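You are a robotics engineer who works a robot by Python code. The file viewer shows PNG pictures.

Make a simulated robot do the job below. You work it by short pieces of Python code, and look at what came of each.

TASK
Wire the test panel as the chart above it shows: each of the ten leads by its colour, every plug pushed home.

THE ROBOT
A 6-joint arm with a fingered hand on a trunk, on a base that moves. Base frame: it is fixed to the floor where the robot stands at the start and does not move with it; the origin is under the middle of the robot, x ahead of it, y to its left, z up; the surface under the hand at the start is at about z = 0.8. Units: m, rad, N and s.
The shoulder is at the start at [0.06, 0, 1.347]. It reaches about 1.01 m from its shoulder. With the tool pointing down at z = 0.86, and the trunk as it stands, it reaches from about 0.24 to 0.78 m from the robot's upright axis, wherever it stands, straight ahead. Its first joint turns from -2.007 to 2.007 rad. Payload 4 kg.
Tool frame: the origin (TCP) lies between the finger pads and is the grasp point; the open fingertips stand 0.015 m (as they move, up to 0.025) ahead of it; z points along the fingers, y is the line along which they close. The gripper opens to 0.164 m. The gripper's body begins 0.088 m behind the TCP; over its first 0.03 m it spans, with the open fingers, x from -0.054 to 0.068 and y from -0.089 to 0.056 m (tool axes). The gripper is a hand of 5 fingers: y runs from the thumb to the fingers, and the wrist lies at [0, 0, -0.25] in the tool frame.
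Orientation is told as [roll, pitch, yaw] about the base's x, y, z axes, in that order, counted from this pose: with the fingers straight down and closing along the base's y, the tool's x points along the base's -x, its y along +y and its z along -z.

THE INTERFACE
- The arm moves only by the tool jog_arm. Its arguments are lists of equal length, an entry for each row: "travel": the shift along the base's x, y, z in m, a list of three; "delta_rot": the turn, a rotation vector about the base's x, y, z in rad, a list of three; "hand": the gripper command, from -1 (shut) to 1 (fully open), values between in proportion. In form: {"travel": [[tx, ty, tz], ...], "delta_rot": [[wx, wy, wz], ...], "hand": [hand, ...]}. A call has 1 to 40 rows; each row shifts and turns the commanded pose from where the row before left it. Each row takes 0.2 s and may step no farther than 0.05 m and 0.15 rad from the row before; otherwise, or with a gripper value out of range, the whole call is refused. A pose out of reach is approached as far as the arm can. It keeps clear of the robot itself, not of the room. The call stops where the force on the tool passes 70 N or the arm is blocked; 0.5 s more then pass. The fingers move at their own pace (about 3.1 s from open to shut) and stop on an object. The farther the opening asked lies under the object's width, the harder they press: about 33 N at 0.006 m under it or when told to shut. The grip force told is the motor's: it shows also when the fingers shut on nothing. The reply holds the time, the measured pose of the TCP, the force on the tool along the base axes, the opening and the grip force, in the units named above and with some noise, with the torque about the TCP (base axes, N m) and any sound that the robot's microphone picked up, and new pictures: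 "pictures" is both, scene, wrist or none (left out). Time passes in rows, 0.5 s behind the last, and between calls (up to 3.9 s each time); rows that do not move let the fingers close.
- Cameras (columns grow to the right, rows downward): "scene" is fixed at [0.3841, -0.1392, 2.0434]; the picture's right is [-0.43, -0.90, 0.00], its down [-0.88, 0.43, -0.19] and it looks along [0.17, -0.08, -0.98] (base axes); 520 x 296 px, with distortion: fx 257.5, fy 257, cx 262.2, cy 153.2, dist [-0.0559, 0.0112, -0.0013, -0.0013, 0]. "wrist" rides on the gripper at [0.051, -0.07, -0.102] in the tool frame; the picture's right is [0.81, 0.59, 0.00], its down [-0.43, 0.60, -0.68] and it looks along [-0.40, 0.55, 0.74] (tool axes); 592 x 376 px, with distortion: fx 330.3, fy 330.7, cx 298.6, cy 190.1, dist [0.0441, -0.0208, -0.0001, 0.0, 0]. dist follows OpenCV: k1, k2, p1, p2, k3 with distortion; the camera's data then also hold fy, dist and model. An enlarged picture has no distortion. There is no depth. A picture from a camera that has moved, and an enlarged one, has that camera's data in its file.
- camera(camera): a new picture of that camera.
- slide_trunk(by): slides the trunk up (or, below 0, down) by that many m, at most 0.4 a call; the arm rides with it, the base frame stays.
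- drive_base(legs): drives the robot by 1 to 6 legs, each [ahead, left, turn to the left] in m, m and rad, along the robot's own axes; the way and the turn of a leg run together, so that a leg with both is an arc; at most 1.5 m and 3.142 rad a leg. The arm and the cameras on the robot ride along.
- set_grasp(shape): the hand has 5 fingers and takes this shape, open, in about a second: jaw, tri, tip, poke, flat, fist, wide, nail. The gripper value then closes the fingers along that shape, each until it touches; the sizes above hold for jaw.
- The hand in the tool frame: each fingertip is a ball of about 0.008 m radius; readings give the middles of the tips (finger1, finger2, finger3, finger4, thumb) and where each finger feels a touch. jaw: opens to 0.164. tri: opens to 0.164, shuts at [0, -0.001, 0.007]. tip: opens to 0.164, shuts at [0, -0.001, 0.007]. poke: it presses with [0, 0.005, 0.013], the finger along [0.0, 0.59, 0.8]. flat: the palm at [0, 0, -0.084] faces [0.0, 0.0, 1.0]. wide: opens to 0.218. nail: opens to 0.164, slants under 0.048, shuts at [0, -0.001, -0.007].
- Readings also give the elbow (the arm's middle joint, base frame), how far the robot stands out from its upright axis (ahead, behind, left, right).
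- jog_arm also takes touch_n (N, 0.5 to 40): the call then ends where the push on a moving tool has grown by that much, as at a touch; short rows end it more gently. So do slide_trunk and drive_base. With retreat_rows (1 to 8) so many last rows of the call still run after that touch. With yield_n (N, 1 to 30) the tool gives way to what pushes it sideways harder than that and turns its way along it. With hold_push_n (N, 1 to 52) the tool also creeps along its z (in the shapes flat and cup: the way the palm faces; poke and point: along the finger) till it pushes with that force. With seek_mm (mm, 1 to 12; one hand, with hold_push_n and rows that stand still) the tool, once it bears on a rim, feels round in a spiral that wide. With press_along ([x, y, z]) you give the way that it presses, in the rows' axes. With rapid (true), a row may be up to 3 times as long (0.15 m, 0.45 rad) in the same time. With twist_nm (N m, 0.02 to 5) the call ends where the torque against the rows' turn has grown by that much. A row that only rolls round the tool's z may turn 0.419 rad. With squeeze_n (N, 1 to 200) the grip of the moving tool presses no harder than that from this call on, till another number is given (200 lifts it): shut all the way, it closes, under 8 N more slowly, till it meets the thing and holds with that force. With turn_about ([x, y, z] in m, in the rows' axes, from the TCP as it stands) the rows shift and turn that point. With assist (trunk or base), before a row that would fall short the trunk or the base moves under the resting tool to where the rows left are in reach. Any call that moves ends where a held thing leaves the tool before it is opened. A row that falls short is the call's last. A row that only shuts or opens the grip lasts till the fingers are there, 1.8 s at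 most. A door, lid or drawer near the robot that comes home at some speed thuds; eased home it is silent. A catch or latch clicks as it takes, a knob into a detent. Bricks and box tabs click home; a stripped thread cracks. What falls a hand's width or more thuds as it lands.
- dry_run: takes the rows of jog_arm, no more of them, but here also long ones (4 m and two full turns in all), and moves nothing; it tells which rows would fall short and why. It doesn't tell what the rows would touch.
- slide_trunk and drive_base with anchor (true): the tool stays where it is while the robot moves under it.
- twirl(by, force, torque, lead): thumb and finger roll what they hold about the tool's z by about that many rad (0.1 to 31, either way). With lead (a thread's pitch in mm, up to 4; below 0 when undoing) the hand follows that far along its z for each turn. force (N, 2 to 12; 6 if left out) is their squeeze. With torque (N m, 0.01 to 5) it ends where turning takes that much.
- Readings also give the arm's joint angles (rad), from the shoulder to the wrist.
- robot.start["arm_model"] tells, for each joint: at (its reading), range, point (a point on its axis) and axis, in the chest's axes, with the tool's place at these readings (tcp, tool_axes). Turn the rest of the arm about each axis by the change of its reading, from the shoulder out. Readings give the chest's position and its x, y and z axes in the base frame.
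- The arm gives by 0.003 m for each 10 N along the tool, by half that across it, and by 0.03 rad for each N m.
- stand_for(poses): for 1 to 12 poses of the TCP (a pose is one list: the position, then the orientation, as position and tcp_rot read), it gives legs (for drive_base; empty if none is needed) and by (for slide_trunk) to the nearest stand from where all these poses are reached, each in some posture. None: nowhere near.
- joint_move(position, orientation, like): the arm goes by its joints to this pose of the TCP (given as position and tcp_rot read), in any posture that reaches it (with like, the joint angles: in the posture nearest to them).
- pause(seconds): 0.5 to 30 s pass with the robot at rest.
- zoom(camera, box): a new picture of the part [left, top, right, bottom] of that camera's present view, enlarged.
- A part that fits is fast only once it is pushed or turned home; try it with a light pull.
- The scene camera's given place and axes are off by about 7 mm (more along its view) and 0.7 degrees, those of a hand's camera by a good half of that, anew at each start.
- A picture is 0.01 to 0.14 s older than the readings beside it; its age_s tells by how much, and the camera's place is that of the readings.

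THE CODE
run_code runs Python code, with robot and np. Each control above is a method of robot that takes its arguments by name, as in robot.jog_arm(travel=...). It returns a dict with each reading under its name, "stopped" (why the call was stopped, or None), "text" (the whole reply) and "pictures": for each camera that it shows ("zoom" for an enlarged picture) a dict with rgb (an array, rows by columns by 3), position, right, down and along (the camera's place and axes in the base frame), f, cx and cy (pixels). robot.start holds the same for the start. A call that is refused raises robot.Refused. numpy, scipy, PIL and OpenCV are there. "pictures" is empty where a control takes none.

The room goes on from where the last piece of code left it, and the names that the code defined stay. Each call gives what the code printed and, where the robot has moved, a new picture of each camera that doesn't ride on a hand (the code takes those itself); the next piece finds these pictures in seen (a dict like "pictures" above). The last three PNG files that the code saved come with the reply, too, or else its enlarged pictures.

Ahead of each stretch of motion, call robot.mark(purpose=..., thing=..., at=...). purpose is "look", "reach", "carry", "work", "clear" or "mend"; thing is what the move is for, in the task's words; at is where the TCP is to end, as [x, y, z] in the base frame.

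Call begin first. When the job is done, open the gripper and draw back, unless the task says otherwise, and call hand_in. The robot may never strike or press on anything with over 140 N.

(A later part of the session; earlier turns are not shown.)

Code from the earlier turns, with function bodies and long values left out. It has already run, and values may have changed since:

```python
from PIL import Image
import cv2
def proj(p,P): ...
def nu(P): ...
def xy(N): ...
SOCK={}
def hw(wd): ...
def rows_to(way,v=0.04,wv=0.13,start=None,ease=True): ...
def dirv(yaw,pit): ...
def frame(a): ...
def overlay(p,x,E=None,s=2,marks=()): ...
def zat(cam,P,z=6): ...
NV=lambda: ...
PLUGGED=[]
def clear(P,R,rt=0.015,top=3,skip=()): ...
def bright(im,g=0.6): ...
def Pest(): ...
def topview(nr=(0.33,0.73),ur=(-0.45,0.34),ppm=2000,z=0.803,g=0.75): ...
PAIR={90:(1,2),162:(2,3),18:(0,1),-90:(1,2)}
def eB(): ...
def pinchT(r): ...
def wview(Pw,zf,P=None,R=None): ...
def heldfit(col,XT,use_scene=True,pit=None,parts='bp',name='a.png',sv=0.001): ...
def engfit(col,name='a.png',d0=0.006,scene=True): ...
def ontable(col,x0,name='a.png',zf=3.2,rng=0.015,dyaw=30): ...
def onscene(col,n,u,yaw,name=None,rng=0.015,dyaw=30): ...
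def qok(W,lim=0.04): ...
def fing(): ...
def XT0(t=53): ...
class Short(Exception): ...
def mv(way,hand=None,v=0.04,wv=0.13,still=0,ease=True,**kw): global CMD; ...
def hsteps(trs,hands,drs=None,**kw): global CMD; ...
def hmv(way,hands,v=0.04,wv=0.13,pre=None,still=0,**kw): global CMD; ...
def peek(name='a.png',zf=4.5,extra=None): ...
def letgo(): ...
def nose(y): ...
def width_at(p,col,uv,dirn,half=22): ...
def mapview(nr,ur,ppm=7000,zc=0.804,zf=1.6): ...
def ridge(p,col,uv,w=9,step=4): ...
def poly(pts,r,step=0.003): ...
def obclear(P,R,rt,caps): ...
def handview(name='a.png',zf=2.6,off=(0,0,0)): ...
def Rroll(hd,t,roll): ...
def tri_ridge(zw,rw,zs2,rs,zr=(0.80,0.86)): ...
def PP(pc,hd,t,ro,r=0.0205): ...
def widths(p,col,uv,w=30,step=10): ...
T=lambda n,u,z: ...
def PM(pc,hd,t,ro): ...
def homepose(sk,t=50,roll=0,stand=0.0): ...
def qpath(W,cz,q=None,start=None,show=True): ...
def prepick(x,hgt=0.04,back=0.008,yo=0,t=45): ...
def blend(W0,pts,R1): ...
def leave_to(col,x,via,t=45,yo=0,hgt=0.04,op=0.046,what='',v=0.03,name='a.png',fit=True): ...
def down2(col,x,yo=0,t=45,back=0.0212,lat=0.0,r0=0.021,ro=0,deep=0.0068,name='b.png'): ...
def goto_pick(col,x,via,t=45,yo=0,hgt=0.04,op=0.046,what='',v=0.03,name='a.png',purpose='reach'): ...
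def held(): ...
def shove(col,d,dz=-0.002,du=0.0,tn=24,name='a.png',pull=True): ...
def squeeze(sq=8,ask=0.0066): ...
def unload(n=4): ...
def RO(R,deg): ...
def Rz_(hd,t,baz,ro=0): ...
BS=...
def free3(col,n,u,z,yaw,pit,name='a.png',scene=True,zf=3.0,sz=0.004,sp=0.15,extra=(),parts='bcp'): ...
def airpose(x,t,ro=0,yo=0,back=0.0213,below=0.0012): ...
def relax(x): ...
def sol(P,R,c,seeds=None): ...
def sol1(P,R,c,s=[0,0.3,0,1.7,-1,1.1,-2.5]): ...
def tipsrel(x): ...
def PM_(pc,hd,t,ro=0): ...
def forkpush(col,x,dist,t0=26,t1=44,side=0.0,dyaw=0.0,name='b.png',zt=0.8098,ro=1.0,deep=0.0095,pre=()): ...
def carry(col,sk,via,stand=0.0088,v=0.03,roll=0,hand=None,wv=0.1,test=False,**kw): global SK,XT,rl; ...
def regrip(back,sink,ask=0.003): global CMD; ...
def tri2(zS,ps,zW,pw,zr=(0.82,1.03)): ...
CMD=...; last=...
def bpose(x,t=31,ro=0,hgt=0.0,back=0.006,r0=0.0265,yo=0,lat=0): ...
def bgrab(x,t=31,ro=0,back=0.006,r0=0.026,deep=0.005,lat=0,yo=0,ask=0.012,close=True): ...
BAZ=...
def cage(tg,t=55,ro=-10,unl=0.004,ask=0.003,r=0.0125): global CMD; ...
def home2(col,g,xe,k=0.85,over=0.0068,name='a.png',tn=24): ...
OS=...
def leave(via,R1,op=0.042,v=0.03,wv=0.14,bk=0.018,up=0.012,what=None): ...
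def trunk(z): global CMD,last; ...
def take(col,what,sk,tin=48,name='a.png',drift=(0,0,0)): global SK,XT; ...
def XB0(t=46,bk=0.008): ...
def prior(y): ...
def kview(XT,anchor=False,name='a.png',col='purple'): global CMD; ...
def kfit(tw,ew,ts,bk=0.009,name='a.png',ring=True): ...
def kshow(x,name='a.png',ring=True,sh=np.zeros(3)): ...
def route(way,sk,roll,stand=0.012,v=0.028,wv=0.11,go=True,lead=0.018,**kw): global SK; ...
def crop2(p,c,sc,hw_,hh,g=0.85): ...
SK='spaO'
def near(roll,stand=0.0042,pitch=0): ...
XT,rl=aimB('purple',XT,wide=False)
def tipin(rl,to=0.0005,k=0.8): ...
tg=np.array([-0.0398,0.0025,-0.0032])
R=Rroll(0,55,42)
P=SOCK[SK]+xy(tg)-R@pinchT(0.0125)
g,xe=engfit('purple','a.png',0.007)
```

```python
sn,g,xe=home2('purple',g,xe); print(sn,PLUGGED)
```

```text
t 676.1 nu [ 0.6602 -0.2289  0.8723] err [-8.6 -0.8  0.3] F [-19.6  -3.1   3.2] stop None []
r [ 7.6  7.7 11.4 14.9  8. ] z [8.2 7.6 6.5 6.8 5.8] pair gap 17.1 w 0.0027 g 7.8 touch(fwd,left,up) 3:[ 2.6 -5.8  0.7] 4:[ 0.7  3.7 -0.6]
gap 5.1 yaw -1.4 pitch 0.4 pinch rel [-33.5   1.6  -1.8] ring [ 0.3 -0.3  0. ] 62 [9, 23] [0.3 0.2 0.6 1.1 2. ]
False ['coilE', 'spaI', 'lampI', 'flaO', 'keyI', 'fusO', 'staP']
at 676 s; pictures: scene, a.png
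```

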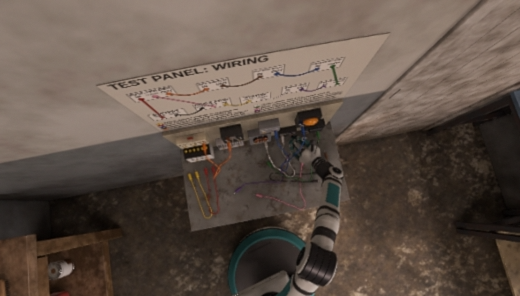

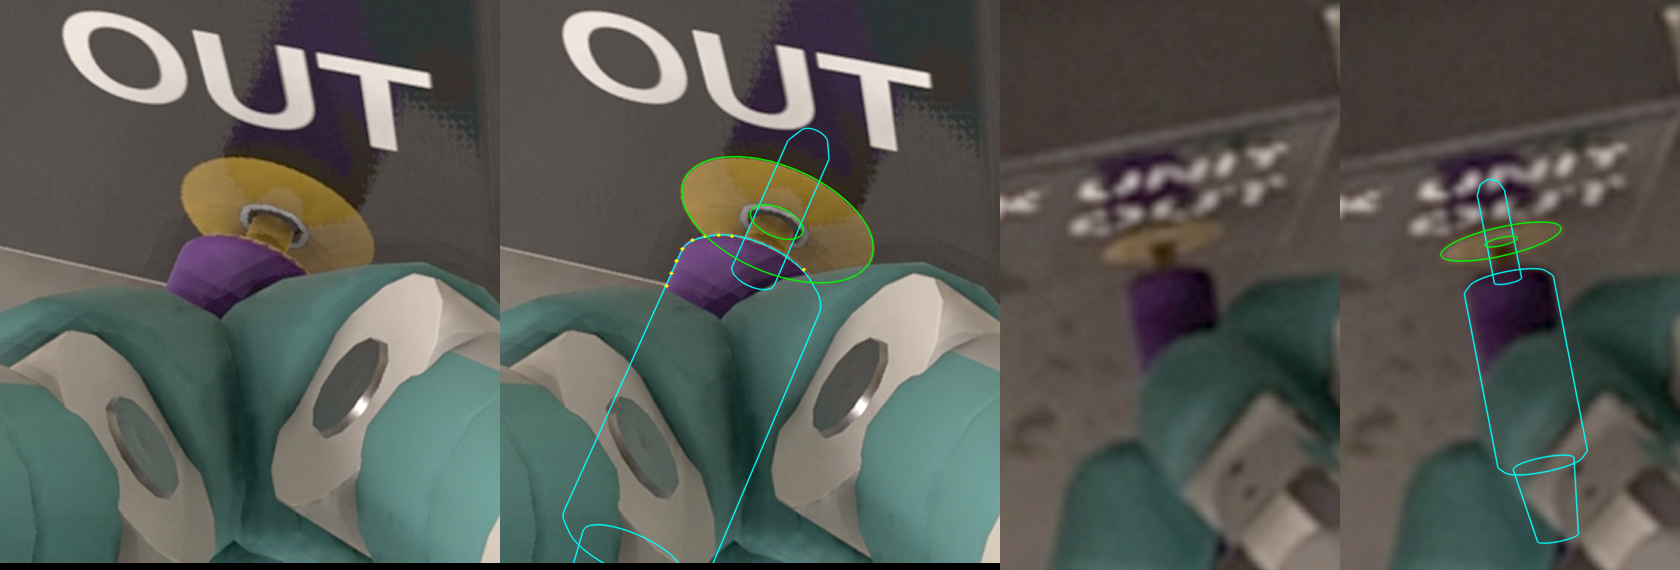

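```python
print(nu(CMD[0]),nu(Pest()[0]))
mv([(CMD[0]+xy([0,-0.0011,0.0011]),CMD[1])],v=0.0006,ease=False); fing(); print(last['text'][:600])
```

```text
[ 0.6688 -0.2282  0.872 ] [ 0.6602 -0.2289  0.8723]
t 676.8 nu [ 0.6639 -0.2288  0.8733] err [-4.9  0.5  0.2] F [-13.4  -2.3   0.8] stop None ['heard: snap']
r [ 7.6  7.7 12.1 14.9  8. ] z [8.2 7.6 5.8 6.8 5.8] pair gap 17.4 w 0.0027 g 7.9 touch(fwd,left,up) 4:[ 1.1  3.8 -0.5]
time_s: 676.8
position: [0.5858, -0.3865, 0.8731]
tcp_rot: [-1.088, 0.376, 1.966]
contact_force: [-13.5, 1.1, 0.8]
ft_torque: [0.06, 0.06, 0.05]
width: 0.0027
grasp_force: 7.9
shape: jaw
fingertips: [[0.0076, -0.0007, 0.0082], [0.0015, 0.0076, 0.0076], [-0.007, 0.0099, 0.0058], [-0.0136, -0.0062, 0.0068], [-0.0013, -0.0079, 0.0058]]
touch: [-, -, -, [-0.0111, -0.0019, 0.0074], -]
joint angles: [0.876, 0.799, 0.0, 1.583, 1.585, 0.923, 0.449]
elbow: [0.1696, -0.1961, 1.2512]
joints allow a turn about the tool's z of: [2.443, -3.316]
trunk travel left (down, up): [-0.558, 0.432]
robot x, y, headi
at 677 s; pictures: scene
```

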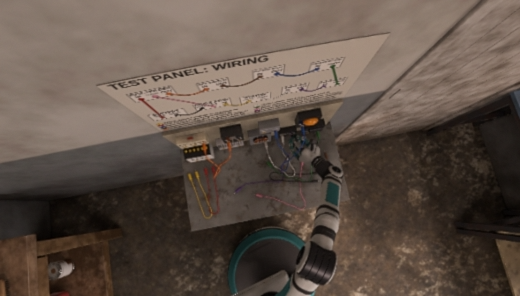

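```python
F=13.4; mv([(CMD[0]-NV()*(F*0.00045+0.0037),CMD[1])],v=0.005,ease=False); fing()
g,xe=engfit('purple','a.png',0.0005)
if g<0.0012: PLUGGED.append('spaO')
print(PLUGGED)
Image.fromarray(topview()).save('b.png')
```

```text
t 677.6 nu [ 0.6615 -0.2287  0.8727] err [ 2.4  0.6 -0.4] F [ 4.  -2.7  3.1] stop None []
r [ 8.8  8.2 12.1 14.3  8. ] z [8.3 7.7 5.8 6.1 5.8] pair gap 17.3 w 0.0027 g 7.8 touch(fwd,left,up) 4:[ 1.5  3.8 -0.2]
gap 0.9 yaw -2.6 pitch 0.1 pinch rel [-32.1   1.2  -0.8] ring [-0.4 -0.1 -0.3] 47 [12, 28] [0.2 0.2 0.5 1.1 2.2]
['coilE', 'spaI', 'lampI', 'flaO', 'keyI', 'fusO', 'staP', 'spaO']
at 678 s; pictures: scene, a.png, b.png
```

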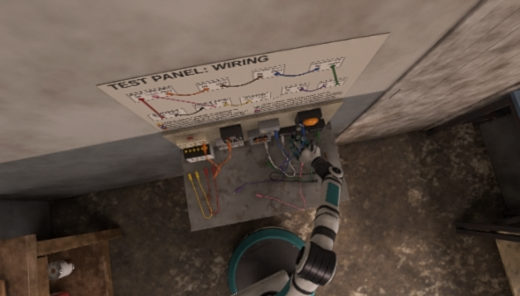

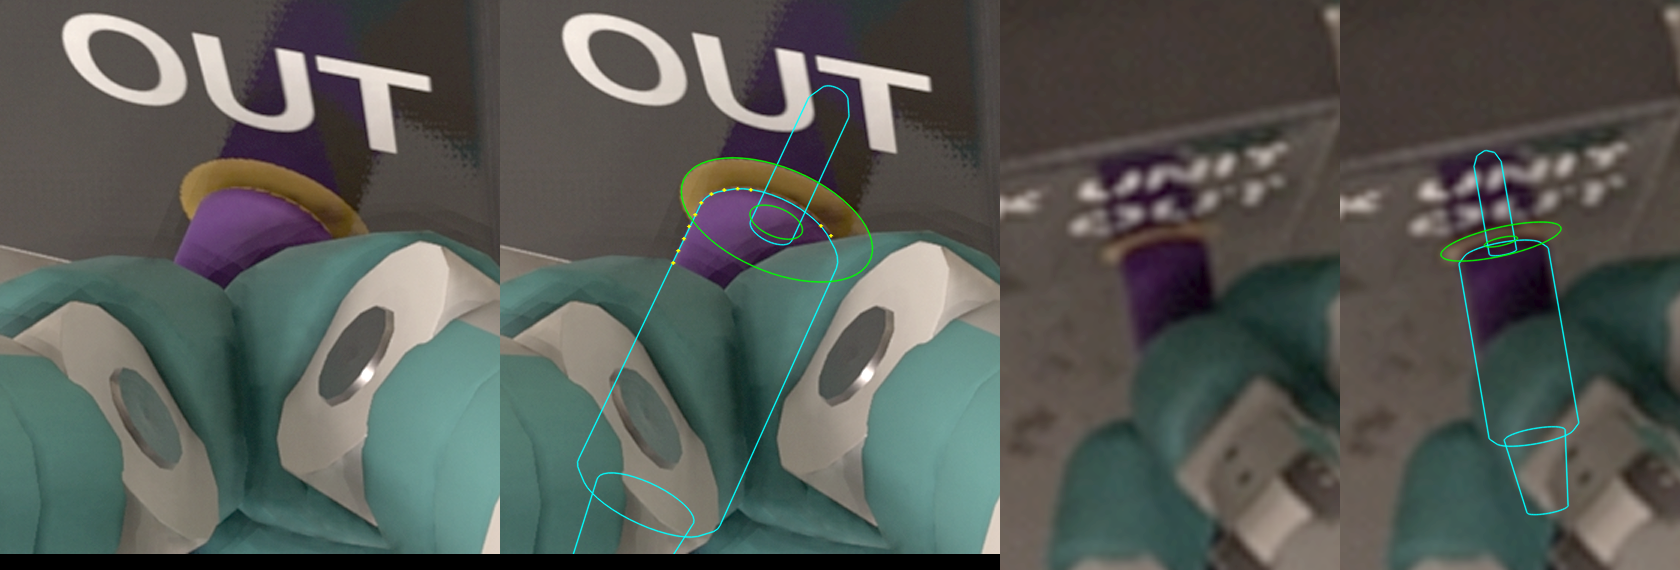

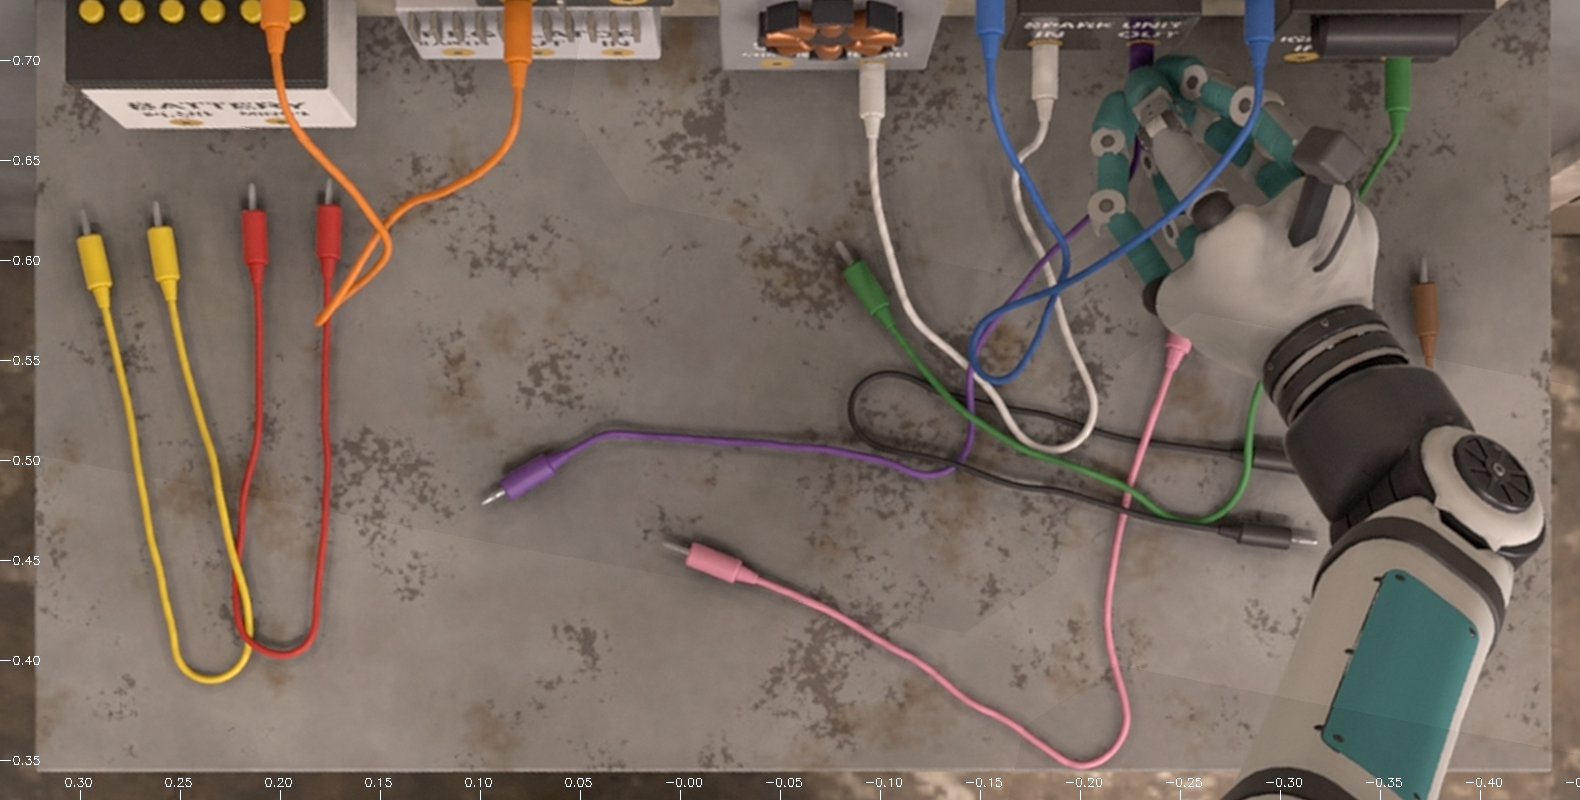

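```python
xg,im=onscene('green',0.585,-0.093,27,'a.png',rng=0.008,dyaw=15)
print(np.round(nu(np.array([c for c,r in BS]))[::4],3))
zs=zat('scene',xy([0.56,-0.13,0.81]),6); Image.fromarray(bright(overlay(zs,None,None,3),0.8)).save('b.png')
Pp,Rp=prepick(xg,0.04,0.008,0,43)
W=[PP([0.56,-0.29,0.92],0,52,35),PP([0.45,-0.25,0.93],10,48,15),PP([0.45,-0.08,0.90],22,45,0),PP([0.53,-0.07,0.86],27,43,0),(Pp,Rp),PP([0.48,-0.08,0.88],20,45,0),PP([0.46,-0.30,0.95],5,48,5),homepose('lampE',50,12,0.03),homepose('lampE',55,12,0)]
for cz in (1.03,0.92,0.81): print(cz); qpath(W,cz)
```

```text
green nu [ 0.5862 -0.0924  0.8066] yaw 32.5 [75] 0.31 [0.2 0.1 0.4 0.4 1.7]
[[ 0.652 -0.134  1.016]
 [ 0.641 -0.135  1.012]
 [ 0.629 -0.137  1.008]
 [ 0.619 -0.139  1.004]
 [ 0.61  -0.143  0.996]
 [ 0.602 -0.147  0.989]
 [ 0.593 -0.151  0.982]
 [ 0.585 -0.155  0.974]
 [ 0.578 -0.158  0.965]
 [ 0.572 -0.162  0.955]
 [ 0.565 -0.165  0.945]
 [ 0.559 -0.168  0.936]
 [ 0.553 -0.17   0.926]
 [ 0.547 -0.168  0.915]
 [ 0.541 -0.167  0.905]
 [ 0.535 -0.166  0.895]
 [ 0.53  -0.165  0.884]
 [ 0.524 -0.159  0.875]
 [ 0.519 -0.154  0.866]
 [ 0.518 -0.149  0.863]
 [ 0.526 -0.146  0.871]
 [ 0.532 -0.148  0.88 ]
 [ 0.537 -0.153  0.89 ]
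 [ 0.541 -0.159  0.9  ]
 [ 0.545 -0.164  0.91 ]
 [ 0.55  -0.17   0.919]
 [ 0.555 -0.177  0.927]
 [ 0.56  -0.184  0.935]
 [ 0.566 -0.191  0.944]
 [ 0.571 -0.198  0.952]
 [ 0.576 -0.205  0.96 ]
 [ 0.583 -0.212  0.967]
 [ 0.591 -0.218  0.973]
 [ 0.599 -0.225  0.979]
 [ 0.608 -0.231  0.984]
 [ 0.616 -0.237  0.99 ]
 [ 0.626 -0.242  0.995]
 [ 0.637 -0.244  0.998]
 [ 0.649 -0.247  1.001]]
1.03
    [1.06 0.59 0.   1.72 1.35 0.99 0.46] min|q6| 0.93
    [1.11 0.27 0.   2.06 1.17 0.91 0.15] min|q6| 0.91
    [ 0.73  0.05  0.    2.4   1.4   0.57 -0.17] min|q6| 0.57
    [ 0.63  0.32  0.    2.16  1.38  0.55 -0.16] min|q6| 0.55
    [ 0.7   0.47  0.    1.97  1.24  0.66 -0.13] min|q6| 0.57
    [ 0.68  0.15  0.    2.34  1.53  0.52 -0.24] min|q6| 0.52
    [1.11 0.24 0.   2.03 1.18 0.76 0.11] min|q6| 0.53
    [0.9  0.46 0.   1.61 1.09 0.7  0.59] min|q6| 0.7
    [0.88 0.51 0.   1.58 1.25 0.66 0.46] min|q6| 0.66
0.92
    [1.06 0.43 0.   1.65 1.22 1.05 0.71] min|q6| 0.95
    [1.11 0.11 0.   1.96 1.01 1.03 0.44] min|q6| 1.03
    [ 0.73 -0.16  0.    2.29  0.99  0.7   0.34] min|q6| 0.7
    [0.63 0.12 0.   2.09 1.01 0.65 0.3 ] min|q6| 0.65
    [0.7  0.28 0.   1.91 0.98 0.77 0.2 ] min|q6| 0.68
    [ 0.68 -0.07  0.    2.26  1.05  0.61  0.32] min|q6| 0.61
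    [1.11 0.09 0.   1.91 0.96 0.89 0.43] min|q6| 0.63
    [0.9  0.37 0.   1.46 0.88 0.84 0.88] min|q6| 0.84
    [0.88 0.41 0.   1.44 1.   0.76 0.79] min|q6| 0.76
0.81
    [1.06 0.34 0.   1.5  1.1  1.15 0.97] min|q6| 0.99
    [1.11 0.03 0.   1.77 0.9  1.19 0.68] min|q6| 1.15
    [ 0.72 -0.27  0.    2.1   0.76  0.89  0.66] min|q6| 0.89
    [ 0.63 -0.01  0.    1.93  0.77  0.83  0.61] min|q6| 0.83
    [0.7  0.16 0.   1.77 0.8  0.93 0.47] min|q6| 0.85
    [ 0.68 -0.19  0.    2.08  0.77  0.79  0.68] min|q6| 0.79
    [1.11 0.03 0.   1.71 0.82 1.06 0.68] min|q6| 0.81
    [0.9  0.36 0.   1.2  0.73 1.02 1.12] min|q6| 1.02
    [0.88 0.39 0.   1.2  0.81 0.93 1.07] min|q6| 0.93
at 678 s; pictures: a.png, b.png
```

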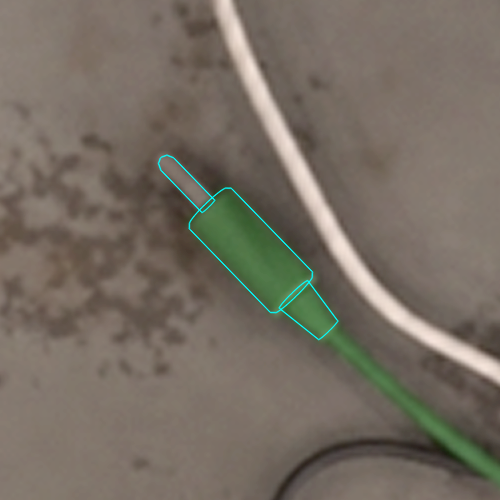

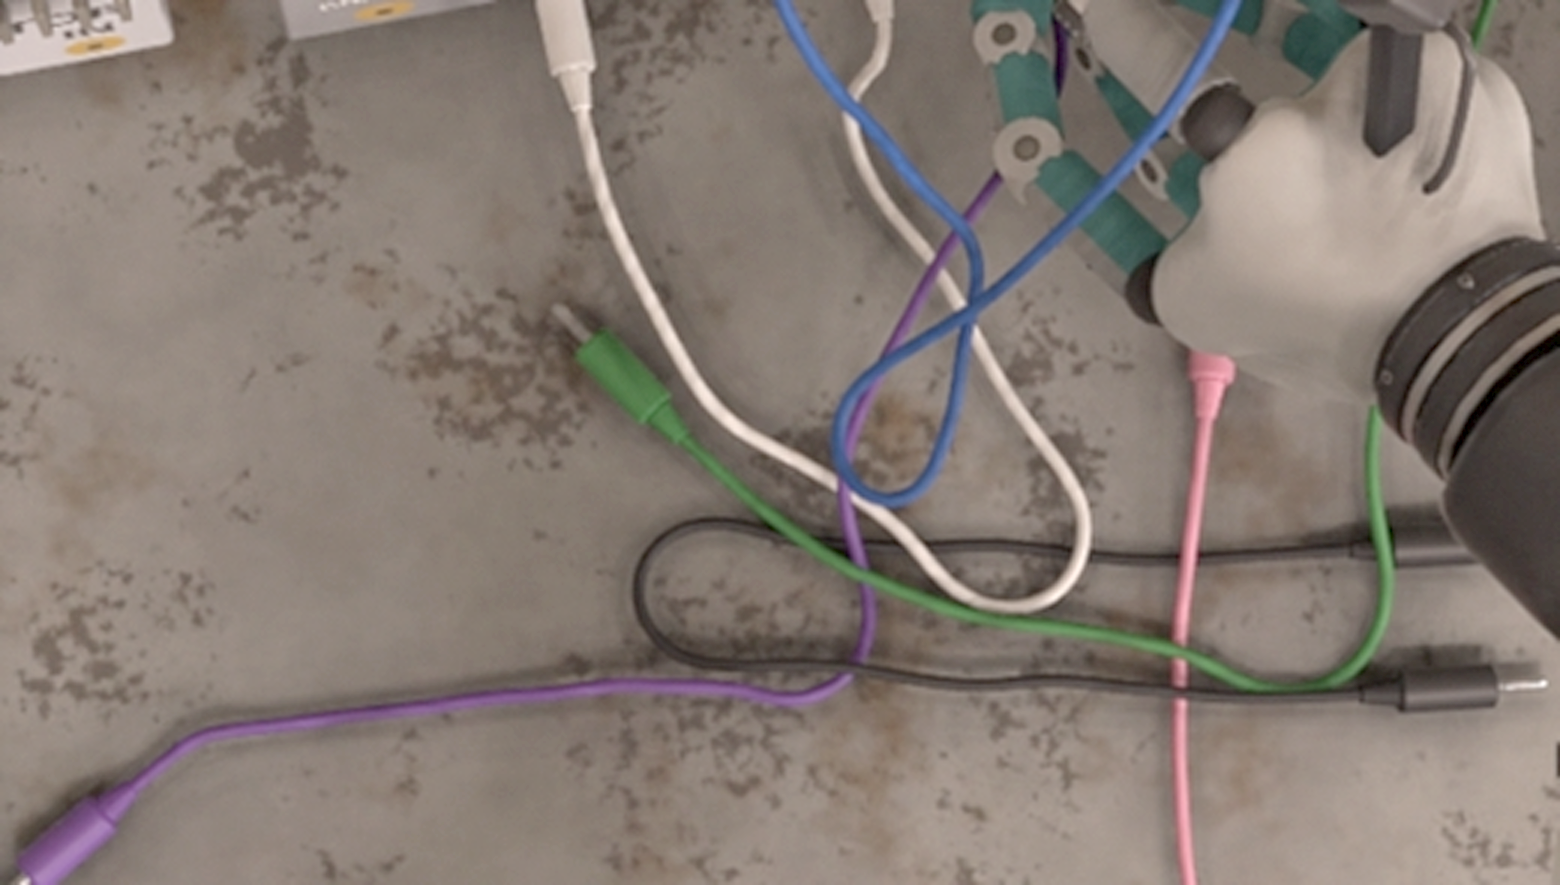

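```python
def leave2(way,op=0.028,v=0.03,wv=0.14,bk=0.018,up=0.012,what=None,go=True,ops=None):
    """let go, then follow way points (pinch nu, heading, tilt, roll)"""
    pre=letgo(); up_=-(CMD[1]@eB()); up_=up_-NV()*(up_@NV()); up_/=np.linalg.norm(up_)
    pre=[(np.array(p[0])-[0,0,p[0][2]]+up_*p[0][2],p[1]) for p in pre]
    P1=CMD[0]+np.sum([p[0] for p in pre],0); W=[(P1-NV()*bk+up_*up,CMD[1])]+[PP(*w) for w in way]; ps=rows_to(W,0.015,0.1,start=(P1,CMD[1]))[2]
    rt=op/2+0.008
    print('clear',min(clear(P,R,rt,1,skip=('plug_'+SK,))[0] for P,R in ps)); print('blue',[obclear(P,R,rt,BS) for P,R in ps[::3]],obclear(*ps[-1],rt,BS)); print('orange',min(obclear(P,R,rt,OS) for P,R in ps))
    if not qok(W): raise Short('limit')
    if not go: return
    robot.mark(purpose='clear' if what is None else 'reach',thing=what or 'plug in '+SK,at=W[-1][0].tolist())
    hmv(W,ops or [hw(max(op,0.03))]*3+[hw(op)],v=v,wv=wv,pre=pre,still=1)
way=[([0.56,-0.265,0.90],0,52,38),([0.485,-0.235,0.895],4,48,22),([0.455,-0.15,0.885],10,45,8),([0.485,-0.075,0.87],15,43,0),([0.555,-0.085,0.845],17,43,0)]
leave2(way,op=0.026,go=False)
for hd in (10,17,25,32): print(hd,obclear(*PP([0.5677,-0.1,0.8135],hd,43,0),0.0205,BS),obclear(*PP([0.5677,-0.08,0.8085],hd,43,0),0.0205,BS))
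```

```text
clear (19.0, 'cyl', 'f1.1')
blue [(15.4, 'f5.2'), (15.2, 'f5.2'), (38.7, 'f5.1'), (45.8, 'f5.1'), (55.7, 'f5.0'), (42.2, 'f1.0'), (44.0, 'f2.0'), (32.8, 'f2.0'), (40.7, 'f2.1'), (16.7, 'f2.2'), (5.9, 'f3.2')] (5.9, 'f3.2')
orange (120.4, 'cam')
10 (-6.5, 'f2.2') (9.3, 'f2.2')
17 (-5.1, 'f2.2') (9.2, 'f2.2')
25 (-8.8, 'palm') (1.8, 'f3.2')
32 (-13.2, 'palm') (-6.3, 'f3.2')
at 678 s; pictures: none, as the robot has not moved
```

```python
leave2(way,op=0.026,what='green plug for lamp E')
xg,_=ontable('green',xg,'a.png',rng=0.008,dyaw=12)
Image.fromarray(mapview((0.52,0.62),(-0.15,-0.05))).save('b.png')
```

```text
clear (19.0, 'cyl', 'f1.1')
blue [(15.4, 'f5.2'), (15.2, 'f5.2'), (38.7, 'f5.1'), (45.8, 'f5.1'), (55.7, 'f5.0'), (42.2, 'f1.0'), (44.0, 'f2.0'), (32.8, 'f2.0'), (40.7, 'f2.1'), (16.7, 'f2.2'), (5.9, 'f3.2')] (5.9, 'f3.2')
orange (120.4, 'cam')
t 682.0 nu [ 0.5616 -0.0824  0.8603] err [-0.5  0.5 -1.1] F [ 0.  -0.2  0.7] stop None [] q [0.593, 0.37, 0.0, 2.129, 1.576, 0.417, -0.192]
green nu [ 0.5868 -0.0931  0.8071] d [ 0.6 -0.7  0.6] yaw 31.0 pitch -3.5 [52] 0.39 [0.2 0.1 0.4 0.7 1.5]
at 682 s; pictures: scene, a.png, b.png
```

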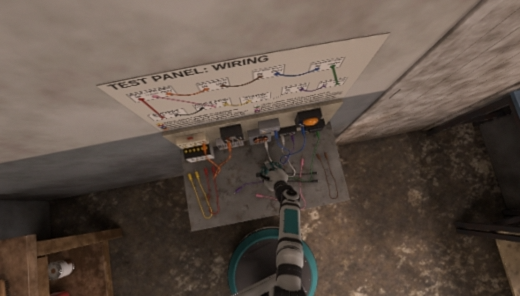

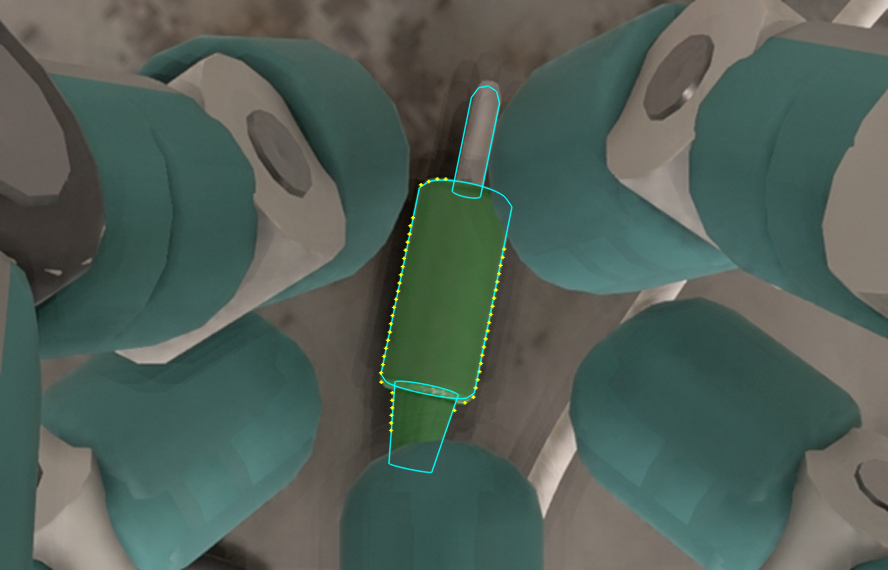

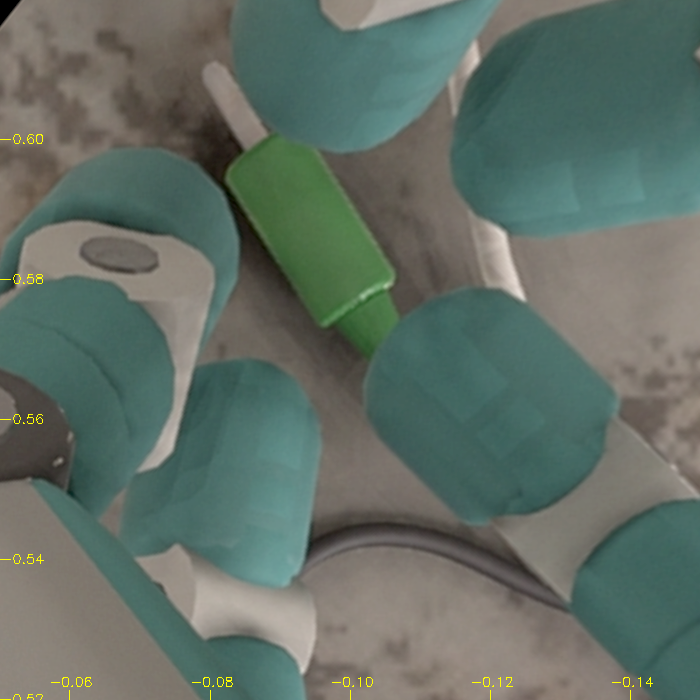

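```python
zw=wview(xy([0.57,-0.1,0.804]),1.6); cw=nu(zw['position']); zs=zat('scene',xy([0.57,-0.11,0.81]),6); cs=nu(zs['position']); print(cw,cs)
# white cord in the scene picture, projected on z=0.804
ns=np.arange(0.64,0.52,-1/7000); us=np.arange(-0.05,-0.17,-1/7000); N,U=np.meshgrid(ns,us,indexing='ij')
q=proj(zs,xy(np.stack([N,U,np.full_like(N,0.804)],-1).reshape(-1,3))).astype(np.float32).reshape(len(ns),len(us),2)
im=bright(cv2.remap(zs['rgb'],q[...,0],q[...,1],cv2.INTER_CUBIC),0.7).copy()
for n_ in np.arange(0.54,0.64,0.02): y=int((0.64-n_)*7000); cv2.putText(im,'%.2f'%n_,(2,y+4),0,0.45,(255,255,0),1)
for u_ in np.arange(-0.16,-0.05,0.02): x=int((-0.05-u_)*7000); cv2.putText(im,'%.2f'%u_,(x-20,len(ns)-14),0,0.45,(255,255,0),1)
Image.fromarray(im).save('a.png')
wc=np.array([[0.65,-0.0955],[0.62,-0.099],[0.60,-0.1045],[0.585,-0.109],[0.572,-0.114],[0.562,-0.122],[0.553,-0.136]])
for p in [(0.61,-0.116),(0.58,-0.1215)]:
    for h in np.arange(0,0.04,0.005):
        A=cw[:2]+(np.array(p)-cw[:2])*(cw[2]-0.804-h)/(cw[2]-0.804); B=cs[:2]+(A-cs[:2])*(cs[2]-0.804)/(cs[2]-0.804-h)
        print(p,h,np.round(A,4),round((B[1]-np.interp(B[0],wc[::-1,0],wc[::-1,1]))*1000,1))
```

```text
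[ 0.523  -0.0379  0.9879] [ 0.4096 -0.0321  2.0322]
(0.61, -0.116) 0.0 [ 0.61  -0.116] -14.2
(0.61, -0.116) 0.005 [ 0.6076 -0.1139] -12.0
(0.61, -0.116) 0.01 [ 0.6053 -0.1118] -9.8
(0.61, -0.116) 0.015 [ 0.6029 -0.1096] -7.5
(0.61, -0.116) 0.02 [ 0.6005 -0.1075] -5.3
(0.61, -0.116) 0.025 [ 0.5982 -0.1054] -3.0
(0.61, -0.116) 0.03 [ 0.5958 -0.1033] -0.7
(0.61, -0.116) 0.035 [ 0.5934 -0.1011] 1.7
(0.58, -0.1215) 0.0 [ 0.58   -0.1215] -10.6
(0.58, -0.1215) 0.005 [ 0.5785 -0.1192] -8.3
(0.58, -0.1215) 0.01 [ 0.5769 -0.117 ] -6.1
(0.58, -0.1215) 0.015 [ 0.5754 -0.1147] -3.8
(0.58, -0.1215) 0.02 [ 0.5738 -0.1124] -1.5
(0.58, -0.1215) 0.025 [ 0.5723 -0.1101] 0.9
(0.58, -0.1215) 0.03 [ 0.5707 -0.1079] 3.2
(0.58, -0.1215) 0.035 [ 0.5692 -0.1056] 5.6
at 682 s; pictures: a.png
```

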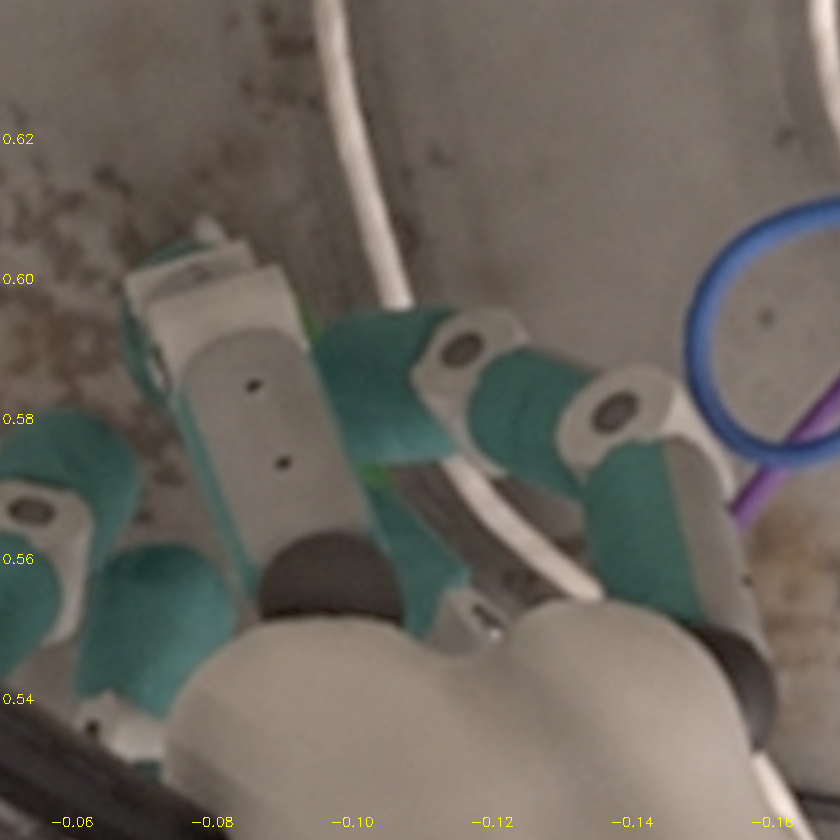

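```python
a=dirv(xg[3],0); l=frame(a)[0]; p0=nu(xg[:3]-a*0.0235+l*0.014); p0[2]=0.8235
ok,xg2=forkpush('green',xg,0.022,side=0.008,dyaw=0,t1=43,pre=[PP(p0+[-0.002,0.003,0.008],27,31,0,0.0205),PP(p0,30,27,0,0.0205)])
handview('a.png',zf=2.0)
```

```text
t 686.6 nu [ 0.5901 -0.0808  0.8227] F [-0.5  2.5 11.3] stop None []
r [20.7 20.3 16.6 18.2 20.9] z [5.7 6.8 5.3 4.3 5.7] pair gap 21.8 w 0.0269 g 0.1 touch(fwd,left,up) 4:[-1.1 10.  -9.7]
green nu [ 0.6024 -0.0731  0.8068] d [ 0.8  1.9 -0.3] yaw 32.6 pitch -2.3 [28] 0.42 [0.2 0.1 0.4 0.7 1.5]
rel [-21.1   0.6   3.1] Fz 11.3
at 687 s; pictures: scene, b.png, a.png
```

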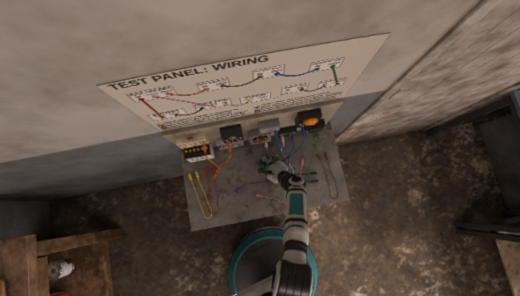

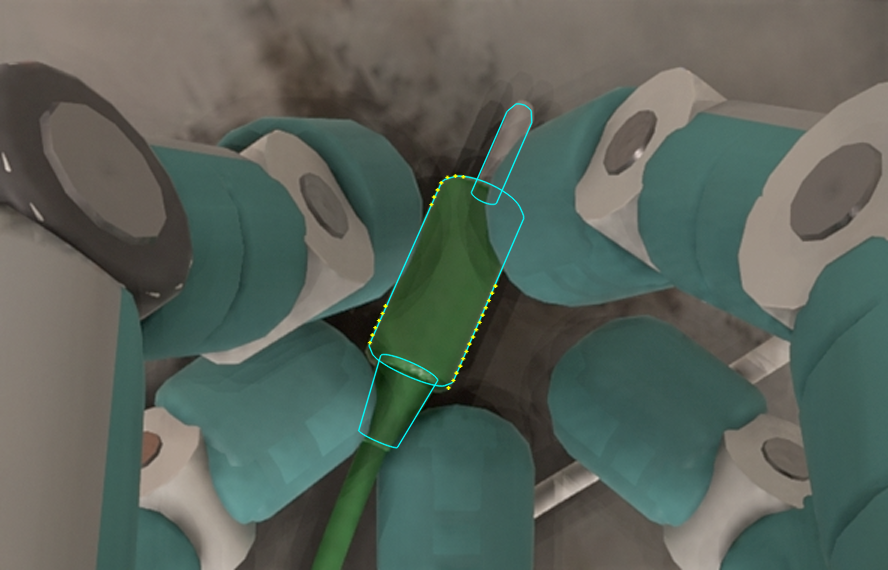

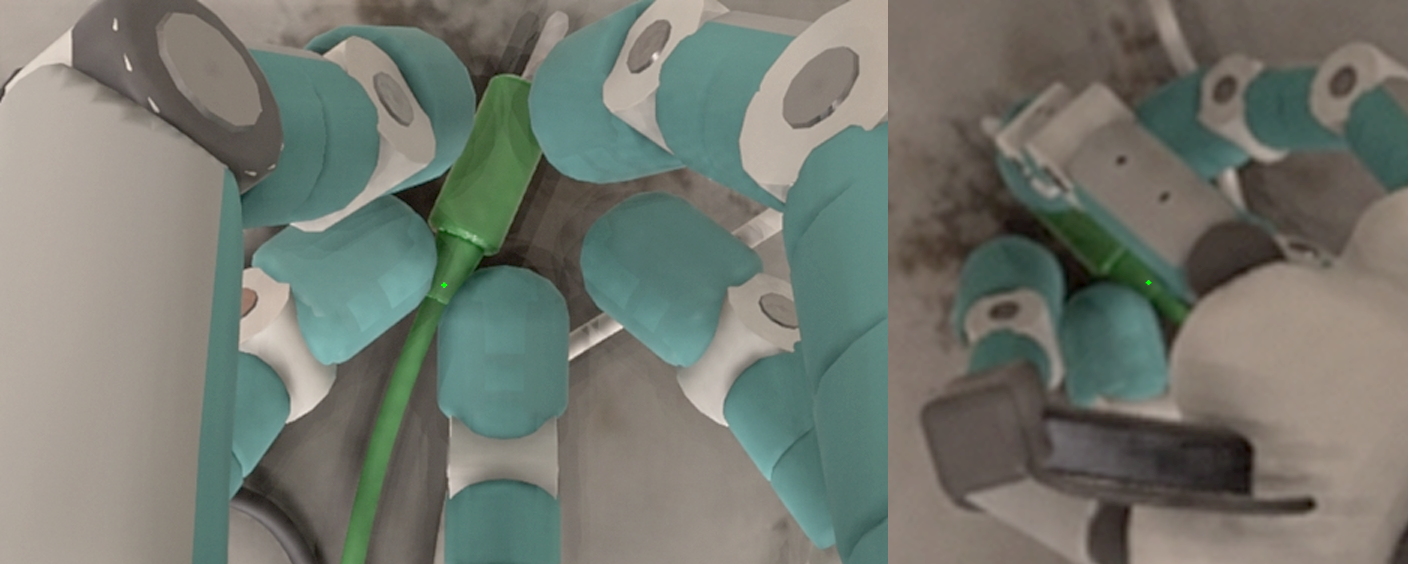

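```python
tipsrel(xg2); print(last['touch'], last['ft_torque'])
Image.fromarray(mapview((0.52,0.62),(-0.15,-0.05))).save('b.png')
```

```text
1 [ 3.5 -0.6 26.1] z 832.8
2 [ -6.8 -19.7  14.3] z 821.4
3 [-20.5 -10.3   2.4] z 810.1
4 [-21.9  11.5   2.2] z 809.9
5 [-5.4 19.4 16.9] z 823.9
[None, None, None, [-0.0233, -0.0031, 0.0109], None] [-0.05, 0.14, -0.05]
at 687 s; pictures: b.png
```

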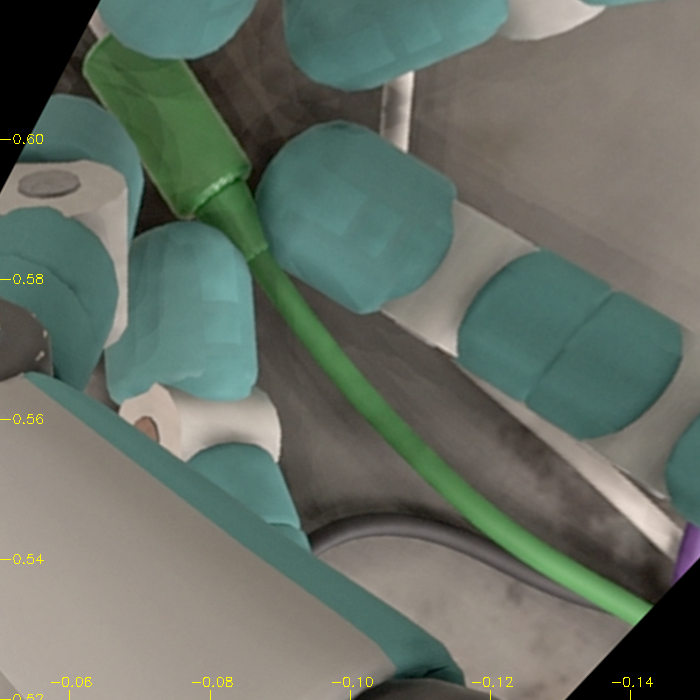

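```python
def take2(col,what,sk,tin=48,name='a.png',drift=(0,0,0),fit=True):
    global XT,SK
    hsteps([[0,0,-0.0012],[0,0,-0.0005],[0,0,-0.0003]],[hw(0.0066)]*3,squeeze_n=8); fing()
    t=np.array(last['fingertips']); i,j=PAIR[BAZ]
    if np.linalg.norm(t[i]-t[j])<0.0145: print('slid over'); handview(name); return False
    SK=sk; robot.mark(purpose='carry',thing=what,at=(SOCK[sk]-NV()*0.05).tolist())
    d=xy(np.array(drift,float)); hsteps([[0,0,0.0004],[0,0,0.0006],[0,0,0.0012],[0,0,0.002],[0,0,0.003],d*0.3+[0,0,0.004],d*0.4+[0,0,0.005],d*0.3+[0,0,0.003]],[hw(0.003)]*8,squeeze_n=8); fing(); ok=held()
    if fit: XT=heldfit(col,XT0(tin),True,name=name); print('in-hand pitch',round(np.degrees(np.arcsin(XT[5])),1))
    return ok
ok=take2('green','green plug to lamp E','lampE',drift=(-0.002,0.002,0))
```

```text
t 687.8 nu [ 0.5887 -0.083   0.8176] F [-1.5 -2.2  4.8] stop None []
r [ 9.3 11.8 10.6 10.7 10.6] z [4.7 5.  4.3 4.9 5.1] pair gap 15.8 w 0.0121 g 7.9 touch(fwd,left,up) 4:[3.  6.4 0. ]
t 694.7 nu [ 0.5862 -0.0787  0.8337] F [-0.1 -0.4 -0.2] stop None []
r [ 7.   8.8 13.9  6.7  8.3] z [11.2 11.5  6.6 10.6 10.5] pair gap 11.4 w 0.0 g 8.0 touch(fwd,left,up) 
NO HOLD
held: yaw 33.1 pitch -3.8 pinch [-20.8   0.6  -1. ] [9, 47] 0.25 [0.7 0.4 1.  0.8 2.4] [0.3 0.1 0. ]
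in-hand pitch 46.8
at 695 s; pictures: scene, a.png
```

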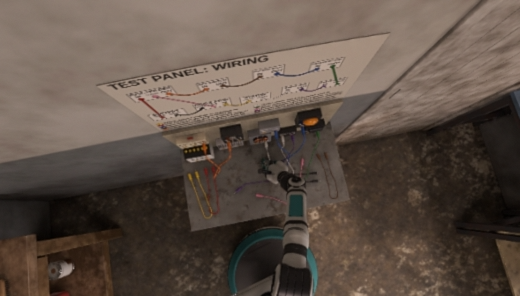

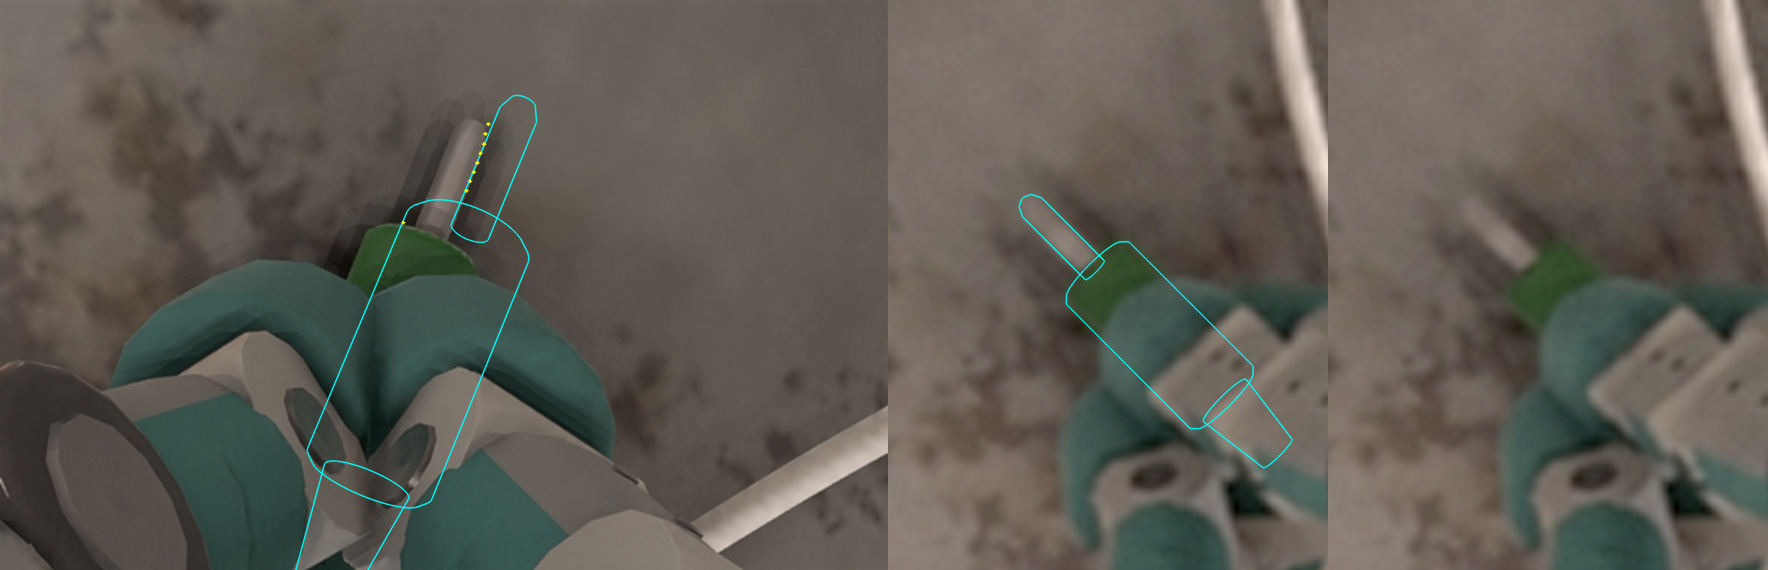

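```python
robot.mark(purpose='mend',thing='green plug for lamp E',at=CMD[0].tolist())
P,R=PP([0.582,-0.084,0.8245],32,30,0,0.0205)
hmv([(P,R)],[hw(0.025)],v=0.01,wv=0.08,still=0); fing()
xg,_=ontable('green',xg2,'a.png',zf=2.4,rng=0.008,dyaw=12)
Image.fromarray(mapview((0.53,0.64),(-0.14,-0.03))).save('b.png')
```

```text
t 696.4 nu [ 0.5932 -0.0786  0.8401] err [ 2.  -0.4  1.3] F [-0.3 -0.2 -0.2] stop None [] q [0.56, 0.524, 0.0, 1.833, 0.792, 0.565, 0.384]
r [20.6 20.1 21.  19.7 21.5] z [5.3 6.4 7.2 6.  5.6] pair gap 24.2 w 0.0254 g 0.0 touch(fwd,left,up) 
green nu [ 0.6074 -0.0716  0.8069] d [5.  1.5 0.1] yaw 35.6 pitch -2.8 [42] 0.23 [0.2 0.1 0.4 0.6 1.5]
at 696 s; pictures: scene, a.png, b.png
```

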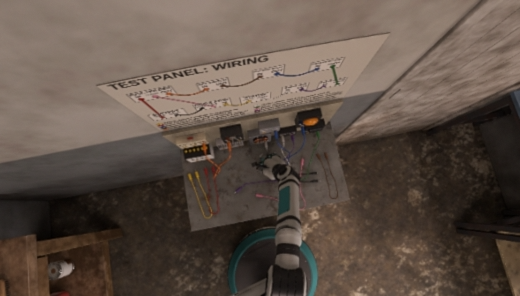

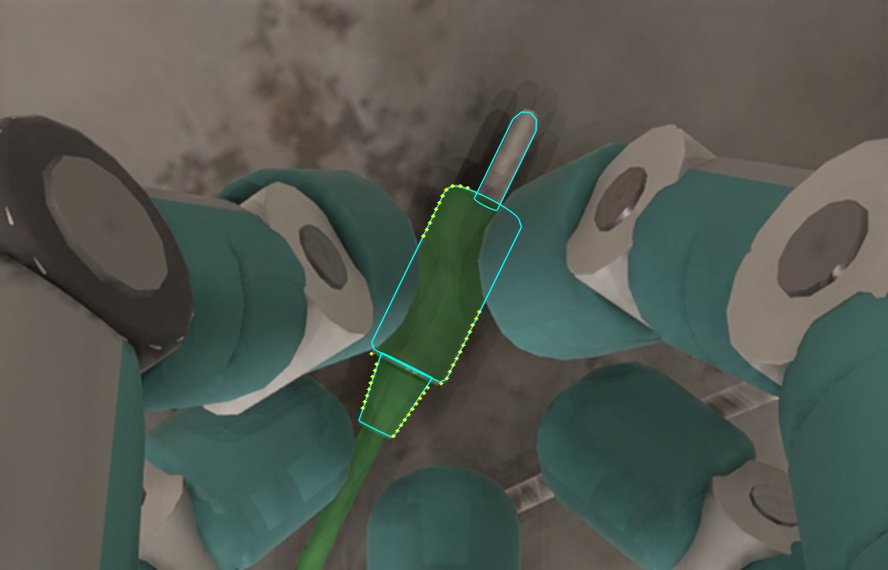

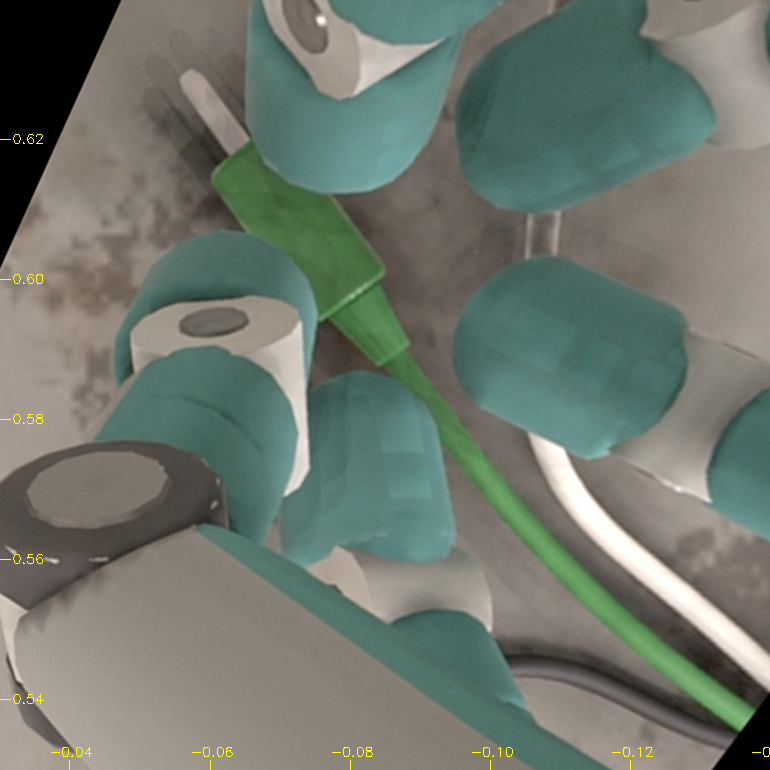

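```python
ok,xg2=forkpush('green',xg,0.019,side=0.018,dyaw=4,t0=28,t1=43); tipsrel(xg2)
Image.fromarray(mapview((0.54,0.65),(-0.13,-0.02))).save('a.png')
```

```text
t 699.7 nu [ 0.6018 -0.0547  0.8216] F [-1.5  0.5  8.9] stop None []
r [20.8 20.9 17.9 18.7 20.9] z [7.  6.2 4.6 4.9 7.3] pair gap 22.8 w 0.0259 g 0.1 touch(fwd,left,up) 3:[ -1.3 -11.   -8.9] 4:[-1.  10.2 -8.9]
green nu [ 0.613  -0.046   0.8067] d [ 0.7 -0.1 -0.1] yaw 39.6 pitch -2.0 [35] 0.2 [0.2 0.1 0.4 0.6 1.5]
rel [-21.6   1.1   1.7] Fz 8.9
1 [ 4.9 -0.  24. ] z 830.6
2 [ -6.1 -19.6  13.9] z 820.8
3 [-21.6 -10.3   1. ] z 808.5
4 [-21.6  12.5   0.9] z 808.4
5 [-5.2 20.4 13.9] z 820.8
at 700 s; pictures: scene, b.png, a.png
```

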